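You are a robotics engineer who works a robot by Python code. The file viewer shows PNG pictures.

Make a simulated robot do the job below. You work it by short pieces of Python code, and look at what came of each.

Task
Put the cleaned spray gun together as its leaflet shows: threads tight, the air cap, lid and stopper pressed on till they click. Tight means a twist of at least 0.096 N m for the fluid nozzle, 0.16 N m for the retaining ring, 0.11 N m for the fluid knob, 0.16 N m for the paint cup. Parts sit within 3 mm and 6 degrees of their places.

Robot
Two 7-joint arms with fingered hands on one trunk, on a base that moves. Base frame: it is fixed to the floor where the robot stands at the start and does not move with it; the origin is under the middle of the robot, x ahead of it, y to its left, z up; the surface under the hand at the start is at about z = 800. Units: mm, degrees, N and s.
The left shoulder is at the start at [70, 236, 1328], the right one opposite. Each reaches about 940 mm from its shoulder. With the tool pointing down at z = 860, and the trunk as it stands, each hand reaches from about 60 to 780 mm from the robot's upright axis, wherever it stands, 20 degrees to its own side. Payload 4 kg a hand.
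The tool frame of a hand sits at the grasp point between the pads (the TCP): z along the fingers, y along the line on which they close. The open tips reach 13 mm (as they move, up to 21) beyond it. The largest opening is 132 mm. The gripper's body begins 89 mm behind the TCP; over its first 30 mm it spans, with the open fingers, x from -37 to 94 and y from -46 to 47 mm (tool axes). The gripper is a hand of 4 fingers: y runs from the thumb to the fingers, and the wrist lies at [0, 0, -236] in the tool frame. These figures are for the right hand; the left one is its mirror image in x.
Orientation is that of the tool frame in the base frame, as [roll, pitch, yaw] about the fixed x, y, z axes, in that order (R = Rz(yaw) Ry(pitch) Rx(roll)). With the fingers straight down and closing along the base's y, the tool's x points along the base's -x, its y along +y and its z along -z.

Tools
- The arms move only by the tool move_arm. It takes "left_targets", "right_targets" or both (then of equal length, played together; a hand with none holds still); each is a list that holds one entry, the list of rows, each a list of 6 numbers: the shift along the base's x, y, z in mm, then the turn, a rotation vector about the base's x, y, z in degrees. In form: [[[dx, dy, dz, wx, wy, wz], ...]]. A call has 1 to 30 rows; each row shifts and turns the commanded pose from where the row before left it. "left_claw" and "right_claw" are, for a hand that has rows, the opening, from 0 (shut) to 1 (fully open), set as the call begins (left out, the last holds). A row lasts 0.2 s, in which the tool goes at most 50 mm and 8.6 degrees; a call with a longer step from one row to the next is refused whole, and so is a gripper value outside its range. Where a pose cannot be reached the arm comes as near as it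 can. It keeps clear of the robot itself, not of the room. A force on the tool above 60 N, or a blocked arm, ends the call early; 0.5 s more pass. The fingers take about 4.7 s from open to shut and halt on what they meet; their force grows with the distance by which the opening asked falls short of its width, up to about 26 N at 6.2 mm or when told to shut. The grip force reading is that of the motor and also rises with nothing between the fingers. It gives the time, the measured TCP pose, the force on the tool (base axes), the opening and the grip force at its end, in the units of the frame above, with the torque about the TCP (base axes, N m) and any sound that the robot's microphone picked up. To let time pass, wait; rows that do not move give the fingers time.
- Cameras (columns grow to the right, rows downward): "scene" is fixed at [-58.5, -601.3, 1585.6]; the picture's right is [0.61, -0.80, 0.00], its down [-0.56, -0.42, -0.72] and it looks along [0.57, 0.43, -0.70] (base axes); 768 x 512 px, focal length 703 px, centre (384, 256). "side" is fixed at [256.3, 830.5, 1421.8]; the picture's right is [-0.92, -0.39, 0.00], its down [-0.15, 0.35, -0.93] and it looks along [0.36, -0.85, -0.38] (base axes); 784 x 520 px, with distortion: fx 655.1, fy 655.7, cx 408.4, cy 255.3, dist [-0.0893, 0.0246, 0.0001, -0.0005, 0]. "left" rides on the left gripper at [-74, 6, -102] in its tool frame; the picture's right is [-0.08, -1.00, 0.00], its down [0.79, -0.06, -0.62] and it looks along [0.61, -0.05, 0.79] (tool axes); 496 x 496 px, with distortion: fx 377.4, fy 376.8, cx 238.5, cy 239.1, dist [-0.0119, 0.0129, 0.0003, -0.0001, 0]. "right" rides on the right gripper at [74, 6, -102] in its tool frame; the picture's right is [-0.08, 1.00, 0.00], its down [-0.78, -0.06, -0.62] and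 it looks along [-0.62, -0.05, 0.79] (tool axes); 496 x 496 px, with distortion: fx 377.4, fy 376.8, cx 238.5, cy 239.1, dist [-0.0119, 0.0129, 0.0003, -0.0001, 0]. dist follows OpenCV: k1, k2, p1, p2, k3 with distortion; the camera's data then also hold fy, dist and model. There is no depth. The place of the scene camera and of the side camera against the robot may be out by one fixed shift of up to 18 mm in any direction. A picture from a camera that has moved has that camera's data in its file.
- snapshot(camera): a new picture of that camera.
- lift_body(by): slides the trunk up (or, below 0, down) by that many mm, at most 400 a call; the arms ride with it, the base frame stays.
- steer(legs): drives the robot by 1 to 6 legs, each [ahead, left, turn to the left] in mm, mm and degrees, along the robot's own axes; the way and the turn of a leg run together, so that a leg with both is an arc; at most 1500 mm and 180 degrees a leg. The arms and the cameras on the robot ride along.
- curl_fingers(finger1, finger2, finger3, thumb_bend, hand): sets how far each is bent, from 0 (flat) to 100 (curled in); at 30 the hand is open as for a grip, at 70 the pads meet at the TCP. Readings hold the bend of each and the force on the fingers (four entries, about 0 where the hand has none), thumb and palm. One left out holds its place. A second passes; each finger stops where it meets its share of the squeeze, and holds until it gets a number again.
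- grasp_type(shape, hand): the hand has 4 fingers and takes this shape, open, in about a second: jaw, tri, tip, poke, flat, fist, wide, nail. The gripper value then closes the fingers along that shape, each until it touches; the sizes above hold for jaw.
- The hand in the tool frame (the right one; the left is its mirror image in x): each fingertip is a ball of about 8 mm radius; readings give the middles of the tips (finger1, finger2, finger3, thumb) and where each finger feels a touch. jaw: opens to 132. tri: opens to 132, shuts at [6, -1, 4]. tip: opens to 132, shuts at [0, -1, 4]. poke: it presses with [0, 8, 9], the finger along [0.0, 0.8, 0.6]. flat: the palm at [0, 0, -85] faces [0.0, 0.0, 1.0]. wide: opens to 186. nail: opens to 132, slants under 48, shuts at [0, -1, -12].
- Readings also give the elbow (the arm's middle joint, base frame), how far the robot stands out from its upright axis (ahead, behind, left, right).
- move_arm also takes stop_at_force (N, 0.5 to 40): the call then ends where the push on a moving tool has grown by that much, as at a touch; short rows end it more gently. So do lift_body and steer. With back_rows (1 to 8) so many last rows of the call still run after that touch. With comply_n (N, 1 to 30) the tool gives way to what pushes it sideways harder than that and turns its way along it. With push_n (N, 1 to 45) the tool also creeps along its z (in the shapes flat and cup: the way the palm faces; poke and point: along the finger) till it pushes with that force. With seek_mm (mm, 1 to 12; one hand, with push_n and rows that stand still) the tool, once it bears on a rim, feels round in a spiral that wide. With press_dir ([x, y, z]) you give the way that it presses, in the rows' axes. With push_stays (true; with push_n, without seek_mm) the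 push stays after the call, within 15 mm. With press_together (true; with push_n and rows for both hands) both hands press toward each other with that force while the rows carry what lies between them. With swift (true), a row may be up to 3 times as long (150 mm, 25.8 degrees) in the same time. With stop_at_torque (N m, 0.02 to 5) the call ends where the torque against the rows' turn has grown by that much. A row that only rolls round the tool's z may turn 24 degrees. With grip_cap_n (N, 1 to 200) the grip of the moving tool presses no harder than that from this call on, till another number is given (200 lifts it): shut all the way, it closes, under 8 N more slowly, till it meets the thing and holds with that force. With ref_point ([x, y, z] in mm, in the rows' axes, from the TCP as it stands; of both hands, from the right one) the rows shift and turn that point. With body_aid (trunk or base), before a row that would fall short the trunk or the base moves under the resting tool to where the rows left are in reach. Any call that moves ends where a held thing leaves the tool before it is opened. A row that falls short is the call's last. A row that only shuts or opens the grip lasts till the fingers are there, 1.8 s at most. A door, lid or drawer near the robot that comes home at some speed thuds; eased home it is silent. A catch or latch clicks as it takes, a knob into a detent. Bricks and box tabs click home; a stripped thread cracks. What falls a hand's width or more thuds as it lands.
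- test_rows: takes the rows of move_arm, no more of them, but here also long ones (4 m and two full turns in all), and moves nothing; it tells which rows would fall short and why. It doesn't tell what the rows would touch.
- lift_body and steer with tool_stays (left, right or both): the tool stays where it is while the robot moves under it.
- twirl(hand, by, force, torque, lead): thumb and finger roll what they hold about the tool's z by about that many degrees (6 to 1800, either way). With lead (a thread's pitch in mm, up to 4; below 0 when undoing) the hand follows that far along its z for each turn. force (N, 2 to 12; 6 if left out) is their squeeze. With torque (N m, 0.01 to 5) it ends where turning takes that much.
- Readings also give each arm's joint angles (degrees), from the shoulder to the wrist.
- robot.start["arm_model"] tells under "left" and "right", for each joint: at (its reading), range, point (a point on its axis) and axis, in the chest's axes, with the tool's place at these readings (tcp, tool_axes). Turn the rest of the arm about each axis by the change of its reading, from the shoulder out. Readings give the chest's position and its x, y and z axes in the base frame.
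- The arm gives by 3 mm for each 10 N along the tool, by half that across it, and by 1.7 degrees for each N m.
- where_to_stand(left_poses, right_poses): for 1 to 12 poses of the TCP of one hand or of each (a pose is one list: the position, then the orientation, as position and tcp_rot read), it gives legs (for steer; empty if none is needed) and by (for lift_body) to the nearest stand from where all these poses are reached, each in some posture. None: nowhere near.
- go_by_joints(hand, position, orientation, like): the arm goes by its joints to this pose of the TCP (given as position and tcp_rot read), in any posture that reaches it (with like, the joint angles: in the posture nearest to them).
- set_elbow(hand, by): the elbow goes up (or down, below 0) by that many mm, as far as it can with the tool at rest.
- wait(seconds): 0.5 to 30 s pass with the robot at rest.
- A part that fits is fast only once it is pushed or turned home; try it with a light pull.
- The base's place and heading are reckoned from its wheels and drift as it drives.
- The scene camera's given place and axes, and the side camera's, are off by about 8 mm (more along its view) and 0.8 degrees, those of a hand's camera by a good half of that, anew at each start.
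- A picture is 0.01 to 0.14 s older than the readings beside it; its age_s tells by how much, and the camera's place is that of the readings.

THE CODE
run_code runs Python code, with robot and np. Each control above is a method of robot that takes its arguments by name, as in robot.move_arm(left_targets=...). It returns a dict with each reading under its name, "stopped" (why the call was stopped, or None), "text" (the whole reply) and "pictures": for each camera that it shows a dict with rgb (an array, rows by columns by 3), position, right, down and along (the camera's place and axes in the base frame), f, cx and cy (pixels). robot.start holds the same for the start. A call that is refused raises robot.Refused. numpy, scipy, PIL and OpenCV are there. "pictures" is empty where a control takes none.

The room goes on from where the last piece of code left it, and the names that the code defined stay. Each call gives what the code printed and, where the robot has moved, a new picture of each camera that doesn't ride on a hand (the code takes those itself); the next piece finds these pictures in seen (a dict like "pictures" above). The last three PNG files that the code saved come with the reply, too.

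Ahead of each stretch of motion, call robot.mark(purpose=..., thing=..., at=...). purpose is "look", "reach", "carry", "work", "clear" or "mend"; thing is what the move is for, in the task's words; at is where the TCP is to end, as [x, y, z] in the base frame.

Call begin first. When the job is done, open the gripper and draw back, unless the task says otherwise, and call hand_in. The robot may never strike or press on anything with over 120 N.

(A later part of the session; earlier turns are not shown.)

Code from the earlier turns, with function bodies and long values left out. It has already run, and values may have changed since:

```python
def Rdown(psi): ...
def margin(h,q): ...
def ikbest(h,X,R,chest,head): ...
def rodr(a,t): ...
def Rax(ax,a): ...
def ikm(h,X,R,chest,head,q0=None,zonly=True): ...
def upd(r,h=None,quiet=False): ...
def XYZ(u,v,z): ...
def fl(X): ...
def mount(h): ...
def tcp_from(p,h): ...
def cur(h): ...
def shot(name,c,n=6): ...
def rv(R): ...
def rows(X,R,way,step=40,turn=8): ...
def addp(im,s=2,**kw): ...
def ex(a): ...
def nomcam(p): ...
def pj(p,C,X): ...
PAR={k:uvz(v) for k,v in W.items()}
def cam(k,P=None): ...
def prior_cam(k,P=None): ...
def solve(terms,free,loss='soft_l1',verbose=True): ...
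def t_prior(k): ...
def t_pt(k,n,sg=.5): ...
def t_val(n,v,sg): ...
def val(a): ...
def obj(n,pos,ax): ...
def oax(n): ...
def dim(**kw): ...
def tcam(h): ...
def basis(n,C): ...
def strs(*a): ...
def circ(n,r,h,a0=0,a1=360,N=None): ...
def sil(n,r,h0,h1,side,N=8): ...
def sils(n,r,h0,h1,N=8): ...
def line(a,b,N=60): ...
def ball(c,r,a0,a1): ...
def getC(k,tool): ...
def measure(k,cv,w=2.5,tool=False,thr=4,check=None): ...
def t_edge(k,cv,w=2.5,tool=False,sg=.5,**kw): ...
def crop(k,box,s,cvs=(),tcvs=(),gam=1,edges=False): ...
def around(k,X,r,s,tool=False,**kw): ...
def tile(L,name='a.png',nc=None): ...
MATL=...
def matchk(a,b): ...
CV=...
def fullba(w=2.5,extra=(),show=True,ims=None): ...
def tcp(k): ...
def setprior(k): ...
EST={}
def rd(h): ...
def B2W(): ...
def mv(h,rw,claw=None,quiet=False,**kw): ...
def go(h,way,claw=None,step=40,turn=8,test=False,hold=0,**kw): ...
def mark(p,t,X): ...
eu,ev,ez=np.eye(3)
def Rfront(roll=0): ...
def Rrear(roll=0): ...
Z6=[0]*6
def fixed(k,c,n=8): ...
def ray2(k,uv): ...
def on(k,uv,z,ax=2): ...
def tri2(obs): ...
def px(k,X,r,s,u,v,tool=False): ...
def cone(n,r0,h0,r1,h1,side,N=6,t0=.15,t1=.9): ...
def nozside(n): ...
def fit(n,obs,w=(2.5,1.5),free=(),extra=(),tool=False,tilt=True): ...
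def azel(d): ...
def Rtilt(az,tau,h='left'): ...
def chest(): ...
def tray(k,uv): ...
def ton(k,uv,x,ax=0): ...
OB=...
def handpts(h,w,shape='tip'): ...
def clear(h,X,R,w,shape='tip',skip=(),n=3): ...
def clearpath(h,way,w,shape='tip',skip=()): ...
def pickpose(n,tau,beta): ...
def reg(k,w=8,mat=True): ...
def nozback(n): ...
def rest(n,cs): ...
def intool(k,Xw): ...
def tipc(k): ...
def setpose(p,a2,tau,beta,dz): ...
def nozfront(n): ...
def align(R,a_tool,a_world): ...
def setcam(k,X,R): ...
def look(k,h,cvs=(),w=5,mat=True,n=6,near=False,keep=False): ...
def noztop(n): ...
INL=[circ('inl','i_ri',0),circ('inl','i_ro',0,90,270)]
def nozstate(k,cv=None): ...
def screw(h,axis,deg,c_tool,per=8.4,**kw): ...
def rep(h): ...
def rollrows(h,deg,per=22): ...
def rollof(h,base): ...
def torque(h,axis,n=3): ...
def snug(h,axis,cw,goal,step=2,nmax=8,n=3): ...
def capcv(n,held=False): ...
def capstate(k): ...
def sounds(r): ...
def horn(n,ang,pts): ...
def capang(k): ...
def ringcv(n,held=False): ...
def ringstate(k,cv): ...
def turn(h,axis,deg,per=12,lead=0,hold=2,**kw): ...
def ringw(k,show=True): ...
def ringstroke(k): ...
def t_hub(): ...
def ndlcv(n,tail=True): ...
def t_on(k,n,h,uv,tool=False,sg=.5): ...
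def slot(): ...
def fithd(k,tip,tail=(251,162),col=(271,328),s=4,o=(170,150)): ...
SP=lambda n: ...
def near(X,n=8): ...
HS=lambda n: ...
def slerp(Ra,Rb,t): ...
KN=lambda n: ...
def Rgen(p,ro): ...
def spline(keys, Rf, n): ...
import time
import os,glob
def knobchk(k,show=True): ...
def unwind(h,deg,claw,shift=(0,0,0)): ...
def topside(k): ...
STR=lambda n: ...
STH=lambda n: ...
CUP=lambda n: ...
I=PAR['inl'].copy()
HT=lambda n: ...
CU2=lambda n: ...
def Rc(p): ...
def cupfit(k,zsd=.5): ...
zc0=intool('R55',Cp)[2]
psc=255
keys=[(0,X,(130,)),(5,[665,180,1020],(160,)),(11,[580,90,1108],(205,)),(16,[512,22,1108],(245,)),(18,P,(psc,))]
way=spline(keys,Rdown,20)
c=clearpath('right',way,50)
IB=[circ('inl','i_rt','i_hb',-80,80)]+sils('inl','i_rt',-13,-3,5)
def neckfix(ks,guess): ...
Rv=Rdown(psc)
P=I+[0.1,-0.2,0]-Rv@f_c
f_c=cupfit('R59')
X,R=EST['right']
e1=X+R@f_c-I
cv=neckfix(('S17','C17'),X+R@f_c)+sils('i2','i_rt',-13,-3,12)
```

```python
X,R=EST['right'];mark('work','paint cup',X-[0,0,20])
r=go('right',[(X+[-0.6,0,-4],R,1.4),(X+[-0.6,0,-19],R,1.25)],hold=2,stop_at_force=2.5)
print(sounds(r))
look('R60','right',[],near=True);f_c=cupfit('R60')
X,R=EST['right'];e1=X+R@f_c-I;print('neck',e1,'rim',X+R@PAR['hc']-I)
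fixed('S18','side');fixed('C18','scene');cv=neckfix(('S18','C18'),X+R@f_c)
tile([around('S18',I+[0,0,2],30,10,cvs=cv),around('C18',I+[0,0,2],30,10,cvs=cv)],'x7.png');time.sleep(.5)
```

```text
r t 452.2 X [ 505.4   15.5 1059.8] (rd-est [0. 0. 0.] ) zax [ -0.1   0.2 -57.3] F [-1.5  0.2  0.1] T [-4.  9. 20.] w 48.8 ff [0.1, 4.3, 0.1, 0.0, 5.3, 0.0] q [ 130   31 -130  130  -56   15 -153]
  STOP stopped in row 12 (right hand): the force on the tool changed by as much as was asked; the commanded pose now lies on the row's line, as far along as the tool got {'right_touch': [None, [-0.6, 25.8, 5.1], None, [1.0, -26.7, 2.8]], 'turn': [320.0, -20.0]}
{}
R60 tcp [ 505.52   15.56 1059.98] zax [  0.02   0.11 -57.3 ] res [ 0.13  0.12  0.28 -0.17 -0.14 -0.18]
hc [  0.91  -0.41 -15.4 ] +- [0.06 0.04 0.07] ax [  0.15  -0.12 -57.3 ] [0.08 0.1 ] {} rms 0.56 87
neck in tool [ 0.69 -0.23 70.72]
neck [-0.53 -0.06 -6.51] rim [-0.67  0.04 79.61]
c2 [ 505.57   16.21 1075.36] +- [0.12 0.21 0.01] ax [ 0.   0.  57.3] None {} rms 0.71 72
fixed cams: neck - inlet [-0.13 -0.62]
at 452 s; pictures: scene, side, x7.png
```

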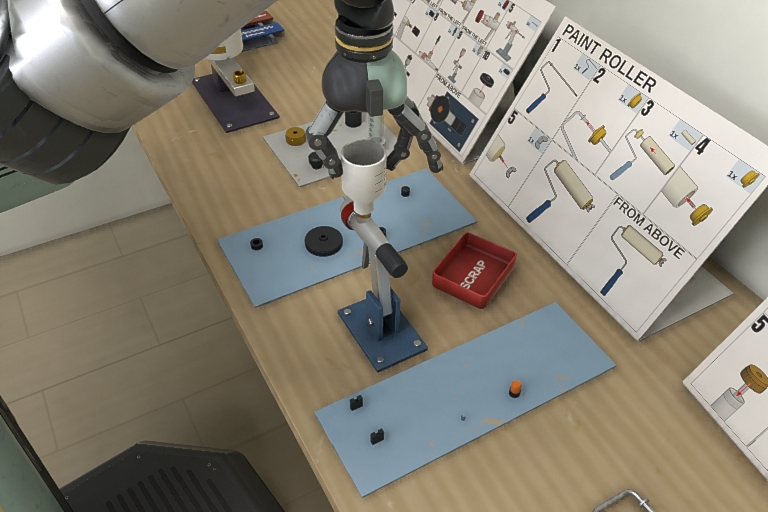

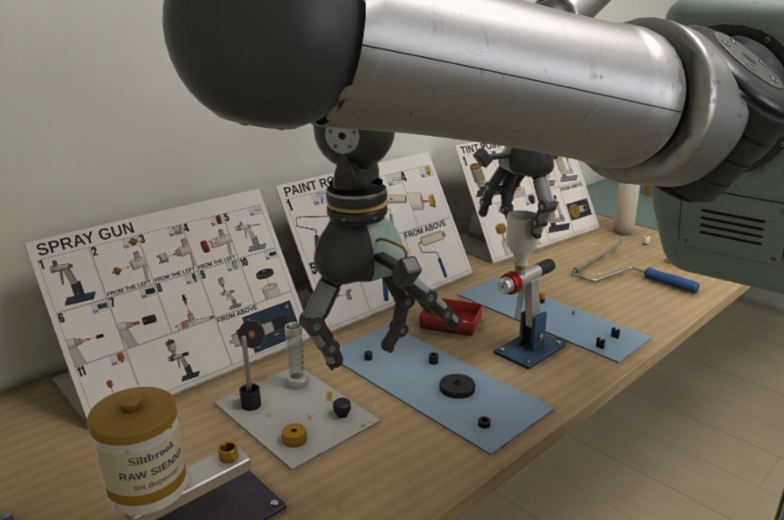

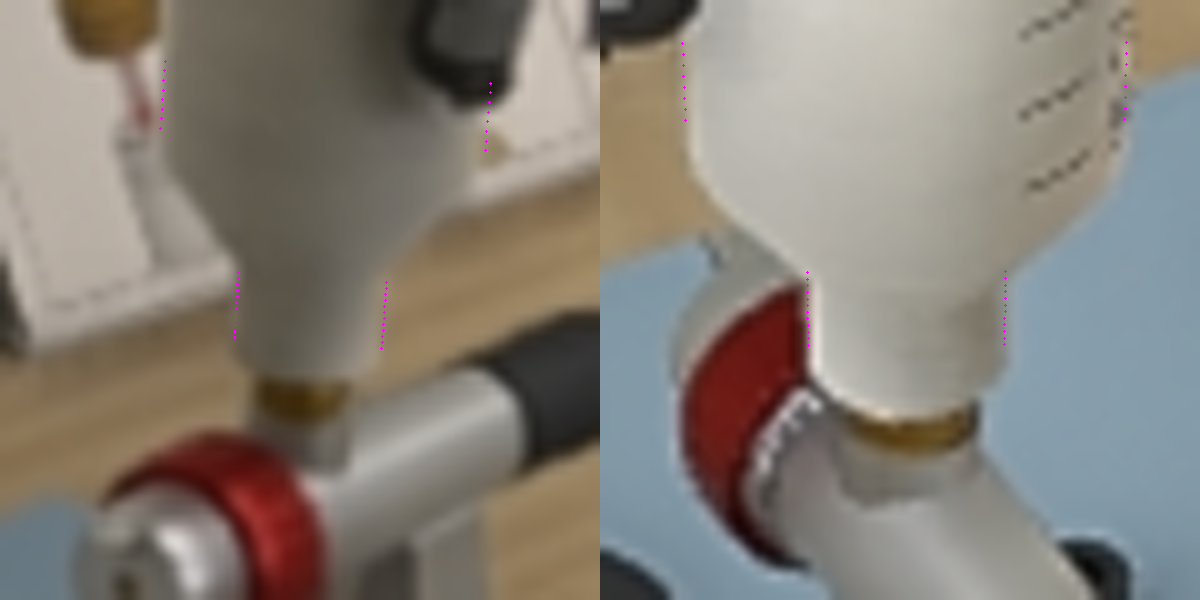

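```python
def psiof(h):
    R=rd(h)[1];return np.degrees(np.arctan2(R[1,1],R[0,1]))-90
def cupchk(k):
    global zc0
    X,R=tcp(k);zc0=PAR['hc'][2];f=cupfit(k,2);print('neck',X+R@f-I,'rim',X+R@PAR['hc']-I)
a0=psiof('right')
r=screw('right',-ez,150,[0.85,-0.4,0],push_n=2,stop_at_torque=.15,grip_cap_n=6)
print(sounds(r));look('R61','right',[]);cupchk('R61')
if not r['stopped'] and np.linalg.norm(oax('hc')[:2])<.025:
    r=screw('right',-ez,160,[PAR['hc'][0],PAR['hc'][1],0],push_n=2,stop_at_torque=.15)
    print(sounds(r));look('R62','right',[]);cupchk('R62')
tot=(a0-psiof('right'))%360;print(tot)
fixed('S19','side');fixed('C19','scene')
tile([around('S19',I+[0,0,2],30,10),around('C19',I+[0,0,2],30,10)],'x8.png');time.sleep(.5)
```

```text
r t 456.5 X [ 505.1   17.1 1059.8] (rd-est [0. 0. 0.] ) zax [ -0.3  -0.4 -57.3] Fm [ 1.9 -1.4  1.4] T [-9. -4. 30.] w 47.4 ff [0.1, 5.5, 0.0, 0.1, 6.2, 0.0] q [ 120   35 -116  130  -69   13   -5]
    {'right_touch': [None, [-0.9, 26.1, 5.2], None, [1.3, -26.9, 4.6]], 'turn': [170.0, -170.0]}
{}
R61 tcp [ 505.42   17.33 1059.85] zax [ -0.29  -0.32 -57.3 ] res [ 0.26  0.27  0.    0.29 -0.25 -0.31]
hc [  1.34  -0.17 -15.35] +- [0.06 0.04 0.08] ax [  0.3    0.41 -57.3 ] [0.08 0.1 ] {} rms 0.48 88
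neck in tool [ 0.9  -0.78 70.77]
neck [ 0.01 -0.21 -6.69] rim [-0.02 -0.32 79.43]
r t 461.0 X [ 507.3   15.8 1059.1] (rd-est [0. 0. 0.] ) zax [ -0.1   0.4 -57.3] Fm [1.2 2.2 2. ] T [ 16. -37.  70.] w 47.4 ff [0.0, 6.7, 0.1, 0.0, 4.9, 0.0] q [ 109   39 -104  129  -79   10  154]
    {'right_touch': [None, [-0.9, 25.5, 6.0], None, [1.3, -26.3, 2.8]], 'turn': [20.0, -330.0]}
{}
R62 tcp [ 506.59   15.82 1059.01] zax [ -0.24   0.34 -57.3 ] res [-0.72  0.12  0.    0.09  0.66 -0.63]
hc [  1.31   0.03 -15.48] +- [0.06 0.04 0.07] ax [  0.45   0.01 -57.3 ] [0.08 0.1 ] {} rms 0.47 92
neck in tool [ 0.63  0.02 70.64]
neck [-0.08  0.28 -7.4 ] rim [-0.1   0.35 78.72]
309.8836901263057
at 461 s; pictures: scene, side, x8.png
```

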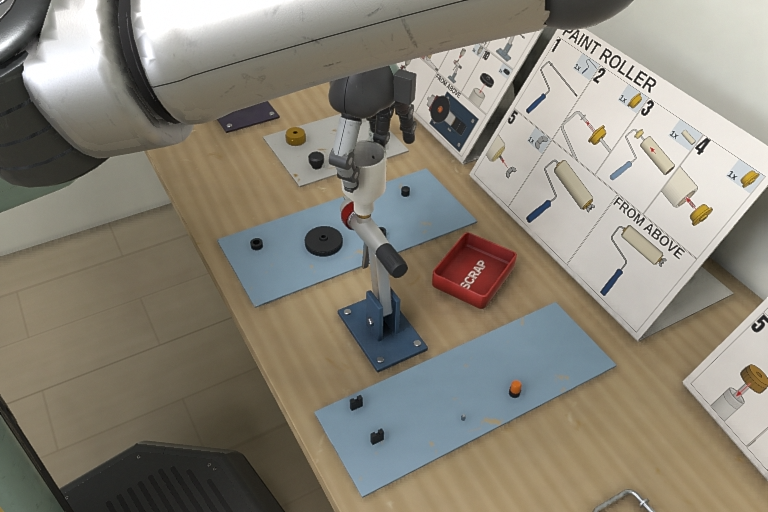

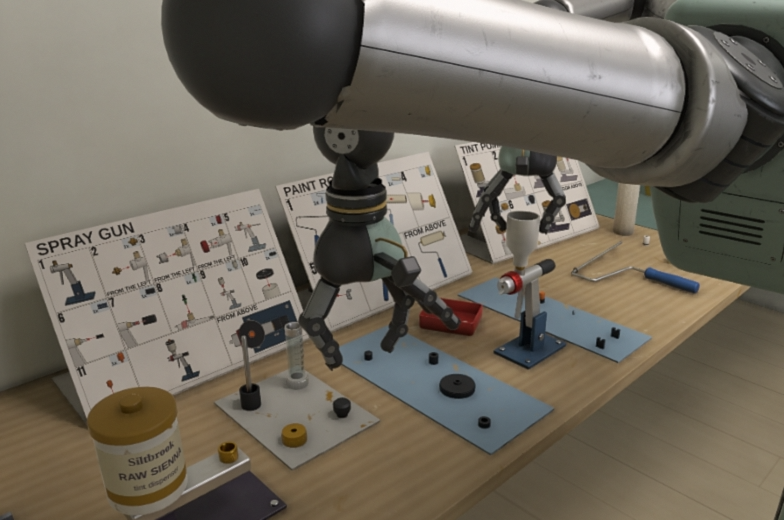

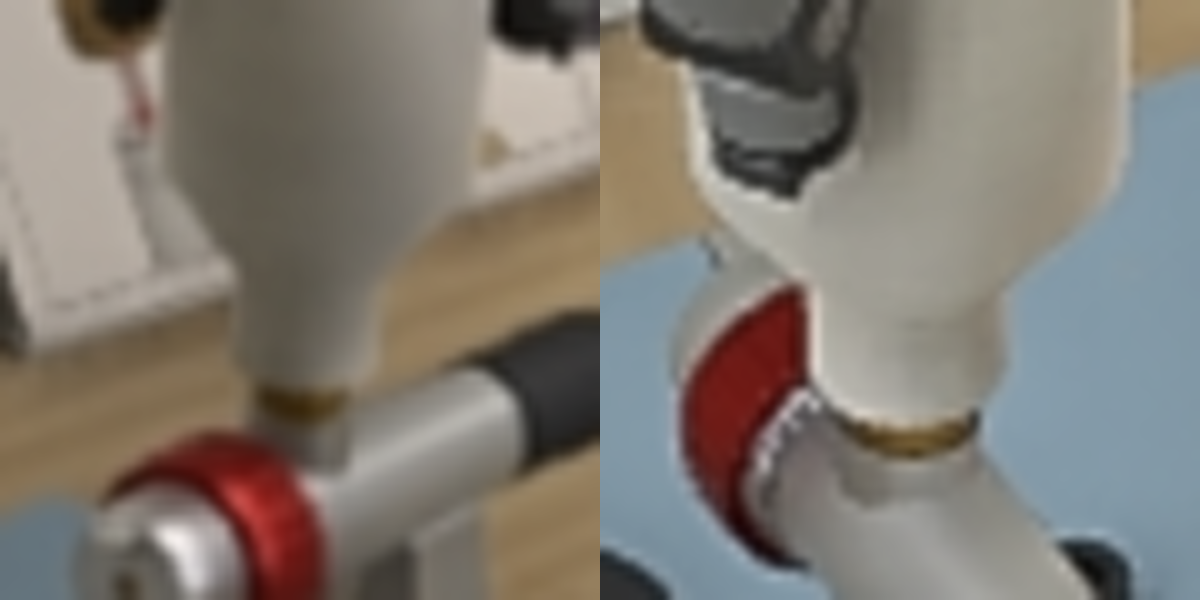

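```python
NI=[63]
def nm():
    NI[0]+=1;return 'R%d'%(NI[0]-1)
def cupstroke(back=312,deg=312,cap=8,pre=(0,0,0)):
    global tot
    X,R=EST['right'];c=PAR['hc']+oax('hc')*(-19)
    sh=R@[c[0],c[1],0]*.7+np.array(pre);sh[2]=pre[2]
    unwind('right',back,63/132,sh)
    k=look(nm(),'right',[]);X,R=EST['right'];PAR['hc'][:2]=(R.T@(I+[0,0,78]-X))[:2];cupchk(k)
    c=PAR['hc']+oax('hc')*(-19);d=np.array([c[0]-.1,c[1]+.3,0]);sh=R@d*.8 if np.linalg.norm(d)>.6 else np.zeros(3)
    w=np.cross(R[:,2],-ez)*57.3
    r=mv('right',[np.r_[sh,w if np.linalg.norm(w)>.3 else w*0],Z6,Z6],claw=0,grip_cap_n=cap)
    X,R=EST['right'];a0=psiof('right')
    r=turn('right',R[:,2],deg,per=11.2,push_n=1.5,stop_at_torque=.14)
    tot+=(a0-psiof('right'))%360;print('total',tot,sounds(r))
    k=look(nm(),'right',[]);cupchk(k);return r
r=cupstroke(pre=(0,0,.5))
fixed('S20','side');fixed('C20','scene')
tile([around('S20',I+[0,0,2],30,10),around('C20',I+[0,0,2],30,10)],'x9.png');time.sleep(.5)
```

```text
r t 466.2 X [ 505.4   15.  1059.2] (rd-est [-0.7 -1.5 -0.3] ) zax [ -0.2   0.1 -57.3] F [ 0.3 -0.2  0.2] T [-4.  9.  0.] w 62.7 ff [0.0, 0.0, 0.1, 0.0, 0.0, 0.0] q [ 126   33 -125  130  -60   15 -156]
    {'turn': [330.0, -20.0]}
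R63 tcp [ 505.43   15.49 1059.27] zax [ -0.18   0.1  -57.3 ] res [ 0.11  0.59  0.26  0.42 -0.25 -0.66]
hc [  1.23  -0.37 -14.66] +- [0.06 0.04 0.08] ax [  0.21  -0.27 -57.3 ] [0.08 0.1 ] {} rms 0.71 84
neck in tool [ 0.91  0.03 71.46]
neck [-0.59  0.02 -7.96] rim [-0.65  0.27 78.16]
r t 468.1 X [ 506.2   15.5 1059.3] (rd-est [ 0.5 -0.8  0. ] ) zax [ -0.3   0.1 -57.3] Fm [-0.6 -0.   0. ] T [ 22.  -1. -20.] w 46.9 ff [0.0, 7.5, 0.0, 0.1, 7.8, 0.0] q [ 126   33 -125  130  -60   14 -156]
    {'right_touch': [None, [1.2, 25.5, 4.6], None, [0.0, -26.6, 3.4]], 'turn': [330.0, -20.0]}
r t 474.3 X [ 506.2   16.1 1057.7] (rd-est [0. 0. 0.] ) zax [ -0.2   0.1 -57.3] Fm [-2.3 -0.   1.6] T [  3. -31.  20.] w 46.9 ff [0.0, 7.2, 0.0, 0.0, 9.1, 0.1] q [ 106   39 -101  128  -82   10  153]
    {'right_touch': [None, [1.3, 25.4, 5.0], None, [-0.9, -26.8, 2.6]], 'turn': [20.0, -330.0]}
total 621.6128889163233 {}
R64 tcp [ 506.04   16.36 1057.4 ] zax [ -0.27   0.09 -57.3 ] res [-0.15  0.24 -0.32  0.45  0.13 -0.33]
hc [  0.67  -0.21 -15.78] +- [0.06 0.04 0.07] ax [  0.33  -0.09 -57.3 ] [0.08 0.1 ] {} rms 0.46 89
neck in tool [ 0.17 -0.08 70.34]
neck [-0.48  0.08 -8.71] rim [-0.47  0.28 77.42]
at 474 s; pictures: scene, side, x9.png
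```

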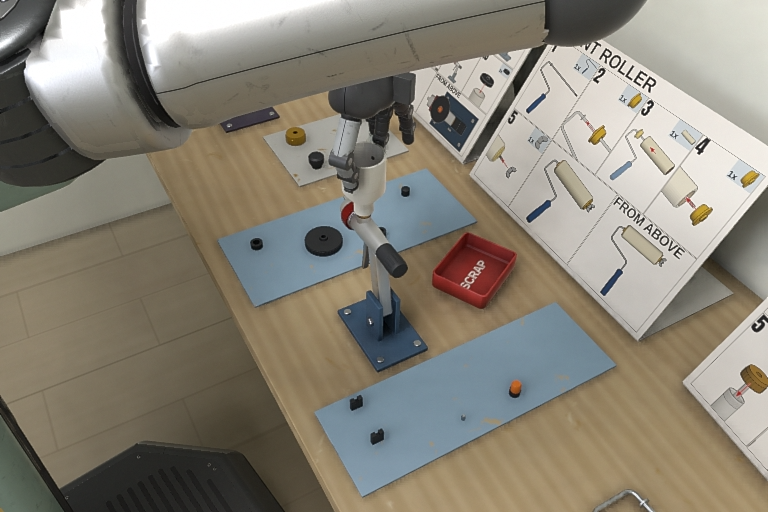

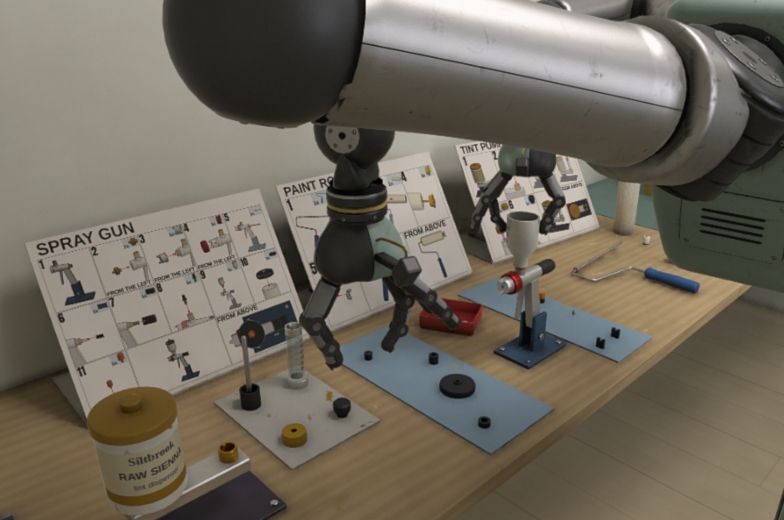

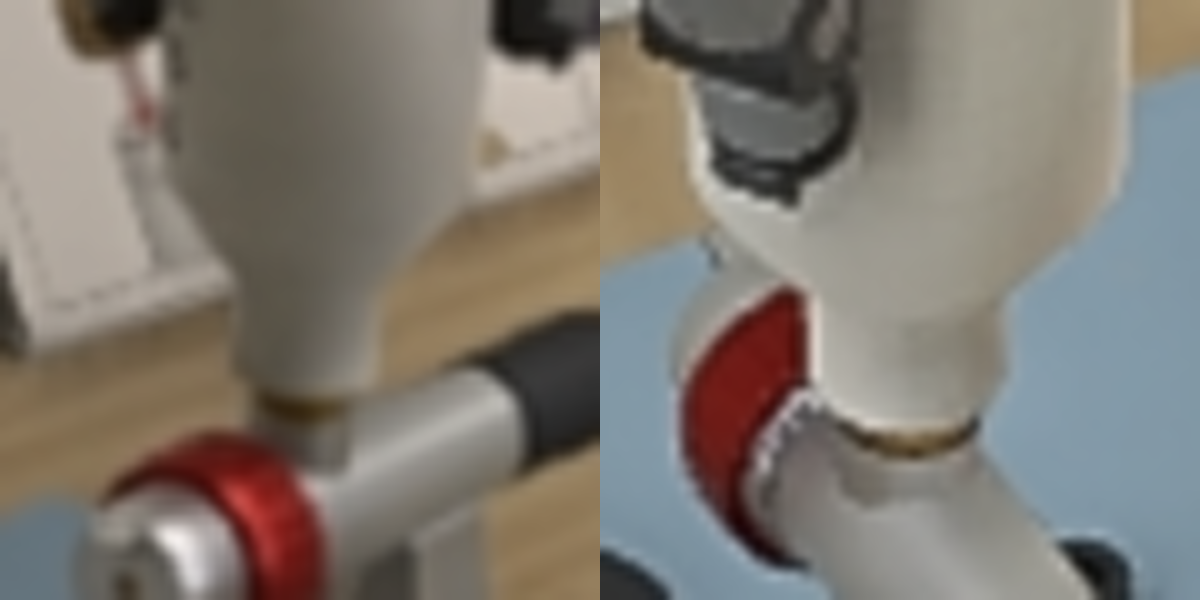

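```python
def cupgrip(back,cap,pre=(0,0,0)):
    X,R=EST['right'];c=PAR['hc']+oax('hc')*(-19)
    sh=R@[c[0],c[1],0]*.7+np.array(pre);sh[2]=pre[2]
    unwind('right',back,62/132,sh)
    k=look(nm(),'right',[]);X,R=EST['right'];PAR['hc'][:2]=(R.T@(I+[-.4,.25,78]-X))[:2];cupchk(k)
    c=PAR['hc']+oax('hc')*(-19);d=np.array([c[0]-.1,c[1]+.3,0]);sh=R@d*.8 if np.linalg.norm(d)>.6 else np.zeros(3)
    w=np.cross(R[:,2],-ez)*57.3
    return mv('right',[np.r_[sh,w if np.linalg.norm(w)>.3 else w*0]]+[Z6]*(2 if cap>=8 else 7),claw=0,grip_cap_n=cap)
def cupturn(deg,per,**kw):
    global tot
    X,R=EST['right'];a0=psiof('right')
    r=turn('right',R[:,2],deg,per=per,**kw)
    tot+=(a0-psiof('right')+5)%360-5;print('total',tot,sounds(r));return r
cupgrip(312,6,(0,0,1))
r=cupturn(312,11.2,push_n=1.5,stop_at_torque=.13)
cupchk(look(nm(),'right',[]))
```

```text
r t 479.5 X [ 506.6   16.6 1058.1] (rd-est [ 0.9  0.  -0.3] ) zax [  0.1  -0.  -57.3] F [-0.1  0.3  0.2] T [ 5. 13. 50.] w 62.3 ff [0.1, 0.0, 0.0, 0.0, 0.0, 0.0] q [ 126   32 -126  130  -60   14 -156]
    {'turn': [330.0, -20.0]}
R65 tcp [ 506.53   16.81 1058.26] zax [  0.14  -0.04 -57.3 ] res [-0.    0.15  0.32  0.08 -0.28 -0.95]
hc [ -0.09  -0.06 -15.4 ] +- [0.06 0.04 0.08] ax [  0.12   0.05 -57.3 ] [0.08 0.1 ] {} rms 0.52 84
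neck in tool [-0.27 -0.14 70.72]
neck [ 0.48  0.06 -8.24] rim [ 0.38  0.28 77.89]
r t 482.1 X [ 507.6   16.3 1058.7] (rd-est [ 1.1 -0.5  0.4] ) zax [  0.1  -0.1 -57.3] Fm [-0.   0.1  0. ] T [36. -6. 60.] w 48.8 ff [0.1, 5.3, 0.0, 0.0, 5.2, 0.0] q [ 126   32 -126  130  -60   14 -156]
    {'right_touch': [None, [-1.2, 25.8, 5.1], None, [0.9, -28.2, 3.7]], 'turn': [330.0, -20.0]}
r t 488.3 X [ 506.4   16.5 1056.5] (rd-est [0. 0. 0.] ) zax [ -0.4  -0.2 -57.3] Fm [ 0.  -0.1  1.2] T [ 21. -23.  20.] w 48.3 ff [0.1, 5.8, 0.0, 0.0, 5.9, 0.0] q [ 106   39 -101  128  -82   10  154]
    {'right_touch': [None, [-1.6, 26.1, 5.3], None, [1.1, -26.6, 4.3]], 'turn': [20.0, -330.0]}
total 933.7580124900455 {}
R66 tcp [ 505.92   16.7  1056.21] zax [ -0.42  -0.15 -57.3 ] res [-0.45  0.23 -0.28  0.36  0.37 -0.73]
hc [  0.05  -0.47 -15.91] +- [0.06 0.04 0.07] ax [  0.18  -0.42 -57.3 ] [0.08 0.1 ] {} rms 0.53 92
neck in tool [-0.22  0.16 70.21]
neck [-0.37 -0.05 -9.77] rim [-0.41  0.04 76.36]
at 488 s; pictures: scene, side
```

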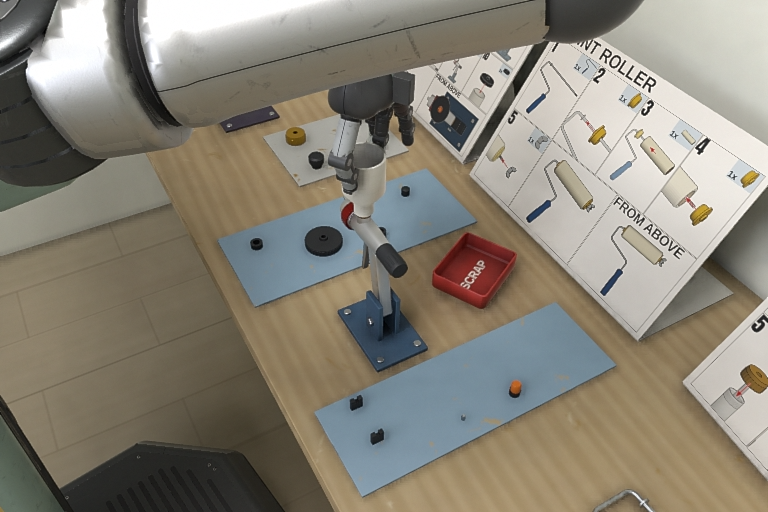

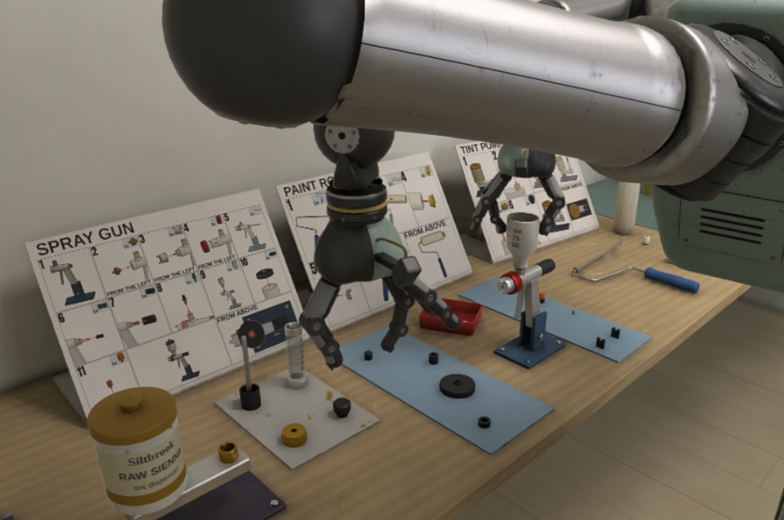

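```python
cupgrip(312,7,(0,0,1))
r=cupturn(120,10,lead=1.5*0,hold=0,stop_at_torque=.13)
if not r['stopped']: r=cupturn(45,2.5,lead=3,hold=1,stop_at_torque=.11)
cupchk(look(nm(),'right',[]))
```

```text
r t 493.3 X [ 505.9   16.8 1055.5] (rd-est [ 0.2  0.3 -1.7] ) zax [ -0.5  -0.5 -57.3] F [ 0.1  0.4 -0.2] T [-23. -21.  20.] w 62.0 ff [0.0, 0.0, 0.0, 0.0, 0.0, 0.0] q [ 126   32 -126  130  -60   15 -156]
    {'turn': [330.0, -20.0]}
R67 tcp [ 505.91   15.94 1056.03] zax [ -0.32  -0.62 -57.3 ] res [ 0.   -0.93  0.58 -1.38 -0.96 -1.43]
hc [ -0.39  -0.44 -16.02] +- [0.06 0.04 0.08] ax [ -0.55  -0.34 -57.3 ] [0.08 0.11] {} rms 0.42 83
neck in tool [ 0.44  0.07 70.1 ]
neck [-0.36 -0.88 -9.84] rim [-0.55 -0.64 76.28]
r t 495.3 X [ 506.1   17.  1055.4] (rd-est [ 0.2  1.1 -0.6] ) zax [ -0.1   0.4 -57.3] Fm [ 0.1 -0.  -0.1] T [  5.  13. -30.] w 47.8 ff [0.0, 6.6, 0.1, 0.0, 6.3, 0.1] q [ 126   32 -126  130  -59   14 -156]
    {'right_touch': [None, [0.5, 25.9, 4.9], None, [-0.6, -25.5, 3.7]], 'turn': [330.0, -20.0]}
r t 498.1 X [ 505.7   16.  1055.9] (rd-est [-0.2  0.1 -0.1] ) zax [ -0.   -0.3 -57.3] F [ 1.7 -0.4 -0.3] T [ 30. -19.  30.] w 47.2 ff [0.1, 6.2, 0.1, 0.0, 6.7, 0.1] q [ 121   34 -119  130  -66   13  -36]
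    {'right_touch': [None, [0.1, 25.5, 5.4], None, [0.0, -25.7, 4.2]], 'turn': [210.0, -140.0]}
total 1054.1849437823864 {}
r t 500.1 X [ 505.    16.1 1056.5] (rd-est [0. 0. 0.] ) zax [ -0.3  -0.5 -57.3] F [ 2.6 -1.8  1. ] T [-10. -26. 160.] w 47.2 ff [0.0, 6.4, 0.1, 0.0, 6.5, 0.1] q [ 121   34 -119  130  -66   13  -24]
  STOP stopped in row 6 (right hand): the torque grew by the amount asked; the commanded pose is now the measured one {'right_touch': [None, [-0.4, 26.2, 4.9], None, [-0.4, -26.2, 4.0]], 'turn': [190.0, -150.0]}
total 1065.7527579832147 {}
R68 tcp [ 504.96   16.19 1056.44] zax [ -0.31  -0.46 -57.3 ] res [-0.    0.1  -0.08 -0.03  0.03 -0.01]
hc [  0.13   0.1  -15.56] +- [0.06 0.04 0.08] ax [  0.3    0.39 -57.3 ] [0.08 0.1 ] {} rms 0.39 87
neck in tool [-0.33 -0.49 70.56]
neck [-1.25 -0.31 -9.89] rim [-1.   -0.33 76.23]
at 500 s; pictures: scene, side
```

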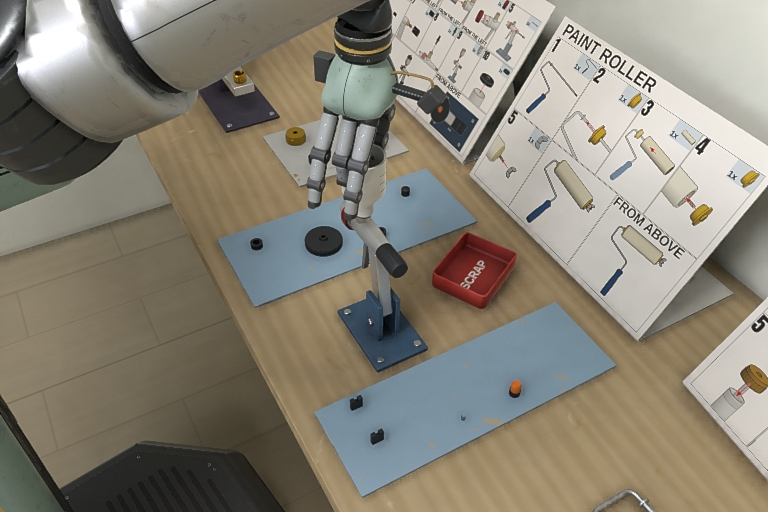

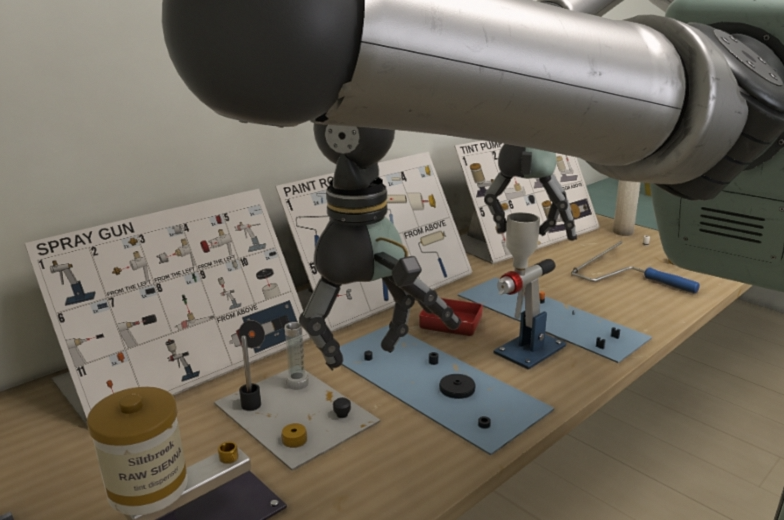

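```python
a0=psiof('right')
r=mv('right',[[0.7,-0.4,0,0,0,0],Z6],claw=0,grip_cap_n=10)
X,R=EST['right']
snug('right',-ez,X,.225,step=1.2,nmax=8,n=3)
print(a0-psiof('right'))
cupchk(look(nm(),'right',[]))
fixed('S21','side');fixed('C21','scene')
tile([around('S21',I+[0,0,2],30,10),around('C21',I+[0,0,2],30,10)],'x10.png');time.sleep(.5)
```

```text
r t 500.7 X [ 505.4   16.1 1056.2] (rd-est [-0.3  0.3 -0.2] ) zax [ -0.3  -0.5 -57.3] F [-0.6  0.5  0. ] T [ -8.  18. 120.] w 47.5 ff [0.0, 9.3, 0.1, 0.0, 9.0, 0.1] q [ 121   34 -119  129  -66   13  -25]
    {'right_touch': [None, [0.0, 26.9, 5.0], None, [-0.4, -26.3, 2.9]], 'turn': [200.0, -150.0]}
0 [210. 190. 200.] [-1.1 -0.4  0. ] [0.0, 9.9, 0.0, 0.0, 8.7, 0.0] [None, [0.7, 25.0, 5.3], None, [-0.3, -25.8, 2.7]] [[-0.3, 30.8, 5.0], [0.0, -33.4, 3.3]] {} 
1 [180.] [-1.  -0.4  0.5] [0.0, 9.9, 0.0, 0.0, 8.9, 0.1] [None, [0.3, 25.8, 4.8], None, [0.3, -26.0, 2.2]] [[-0.3, 30.8, 5.0], [0.0, -33.4, 3.3]] {} 
2 [220. 190. 210.] [ 0.3 -1.2  0.9] [0.0, 9.5, 0.0, 0.1, 9.3, 0.0] [None, [0.5, 25.8, 4.7], None, [-0.1, -26.6, 2.7]] [[-0.3, 30.8, 5.0], [0.0, -33.4, 3.3]] {} 
3 [230. 250. 230.] [-0.6 -0.9  0.1] [0.0, 9.8, 0.0, 0.1, 8.8, 0.0] [None, [0.6, 26.0, 4.5], None, [0.3, -26.2, 2.0]] [[-0.3, 30.8, 5.0], [0.0, -33.4, 3.3]] {} 
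4.4573057418311635
R69 tcp [ 505.38   16.29 1056.01] zax [ -0.57  -0.58 -57.29] res [-0.    0.07 -0.03  0.01 -0.05  0.17]
hc [ -0.15   0.55 -15.85] +- [0.06 0.04 0.08] ax [  0.28   0.73 -57.29] [0.08 0.1 ] {} rms 0.46 86
neck in tool [-0.57 -0.55 70.27]
neck [ -1.17  -0.12 -10.03] rim [-1.04 -0.17 76.1 ]
at 507 s; pictures: scene, side, x10.png
```

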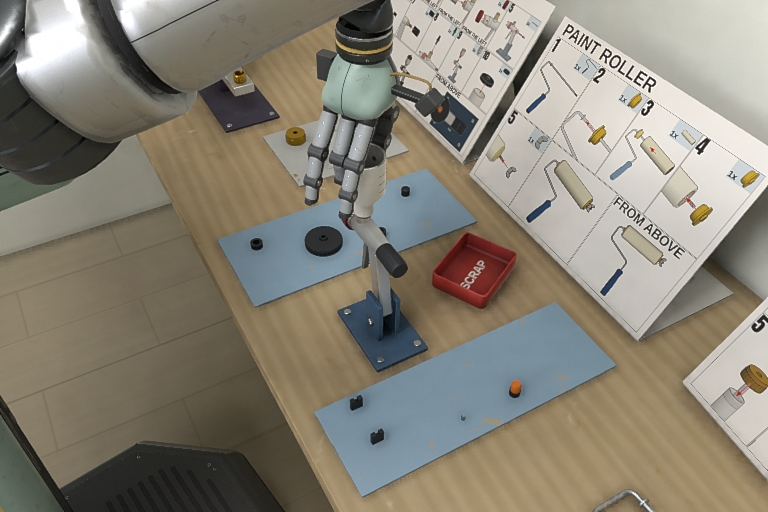

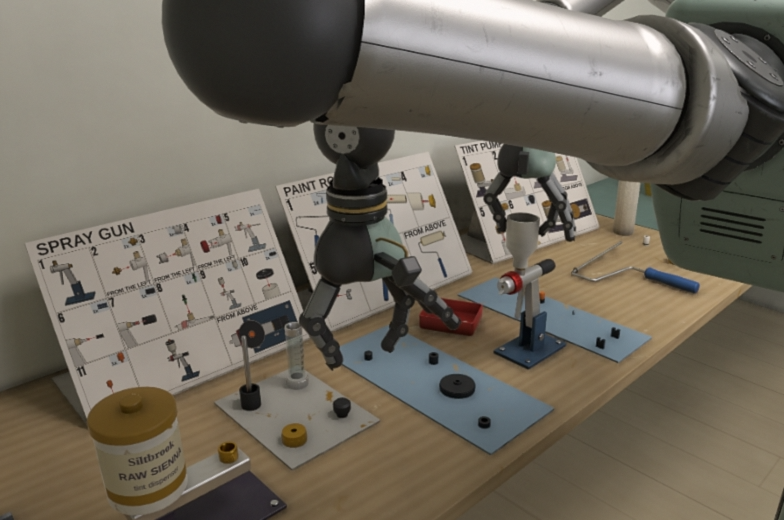

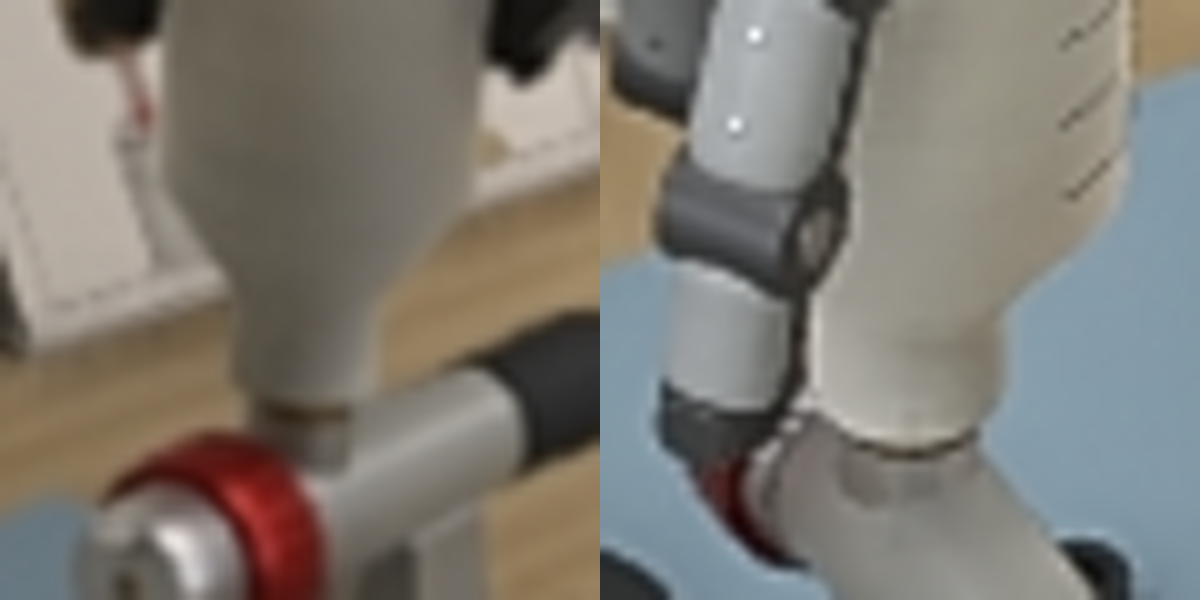

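```python
for f in glob.glob('x*.png'): os.remove(f)
Lc=PAR['lido'].copy();print(Lc,near(Lc,30))
dim(l_hb=-15)
L2_=[circ('lido','l_r','l_h'),circ('lido','l_r','l_hb',-90,90),circ('lido','l_rh',0),circ('lido','l_rb',0)]
for ww in(4,2): solve([t_edge(k,L2_[1],ww) for k in('R18','R19','R21','L17')],['l_hb'],verbose=False)
print(val('l_hb'))
tile([around(k,Lc-[0,0,8],80,4,gam=.5,cvs=L2_) for k in('R19','R18','L17','L13','L11','L14')],'y1.png',3)
tile([crop('R55',[30,160,190,300],5,gam=.5,tcvs=tipc('R55')),crop('R55',[300,150,460,290],5,gam=.5,tcvs=tipc('R55'))],'y2.png')
```

```text
[510.87 160.49 818.65] [(159, 'L16'), (160, 'L15'), (173, 't4'), (180, 'L14'), (183, 'L9'), (191, 'R20'), (192, 'R19'), (199, 'L13'), (199, 't3'), (202, 'L5'), (202, 'L6'), (205, 'R18'), (205, 'R21'), (207, 'L18'), (226, 'L7'), (226, 'L8'), (226, 't5'), (232, 'L17'), (244, 'L4'), (292, 'L3'), (297, 'R54'), (337, 'R52'), (352, 'R51'), (358, 'R53'), (360, 'R50'), (361, 'L54'), (372, 'R42'), (376, 'R35'), (376, 'R37'), (382, 'R16')]
-15.477385508735964
at 507 s; pictures: y1.png, y2.png
```

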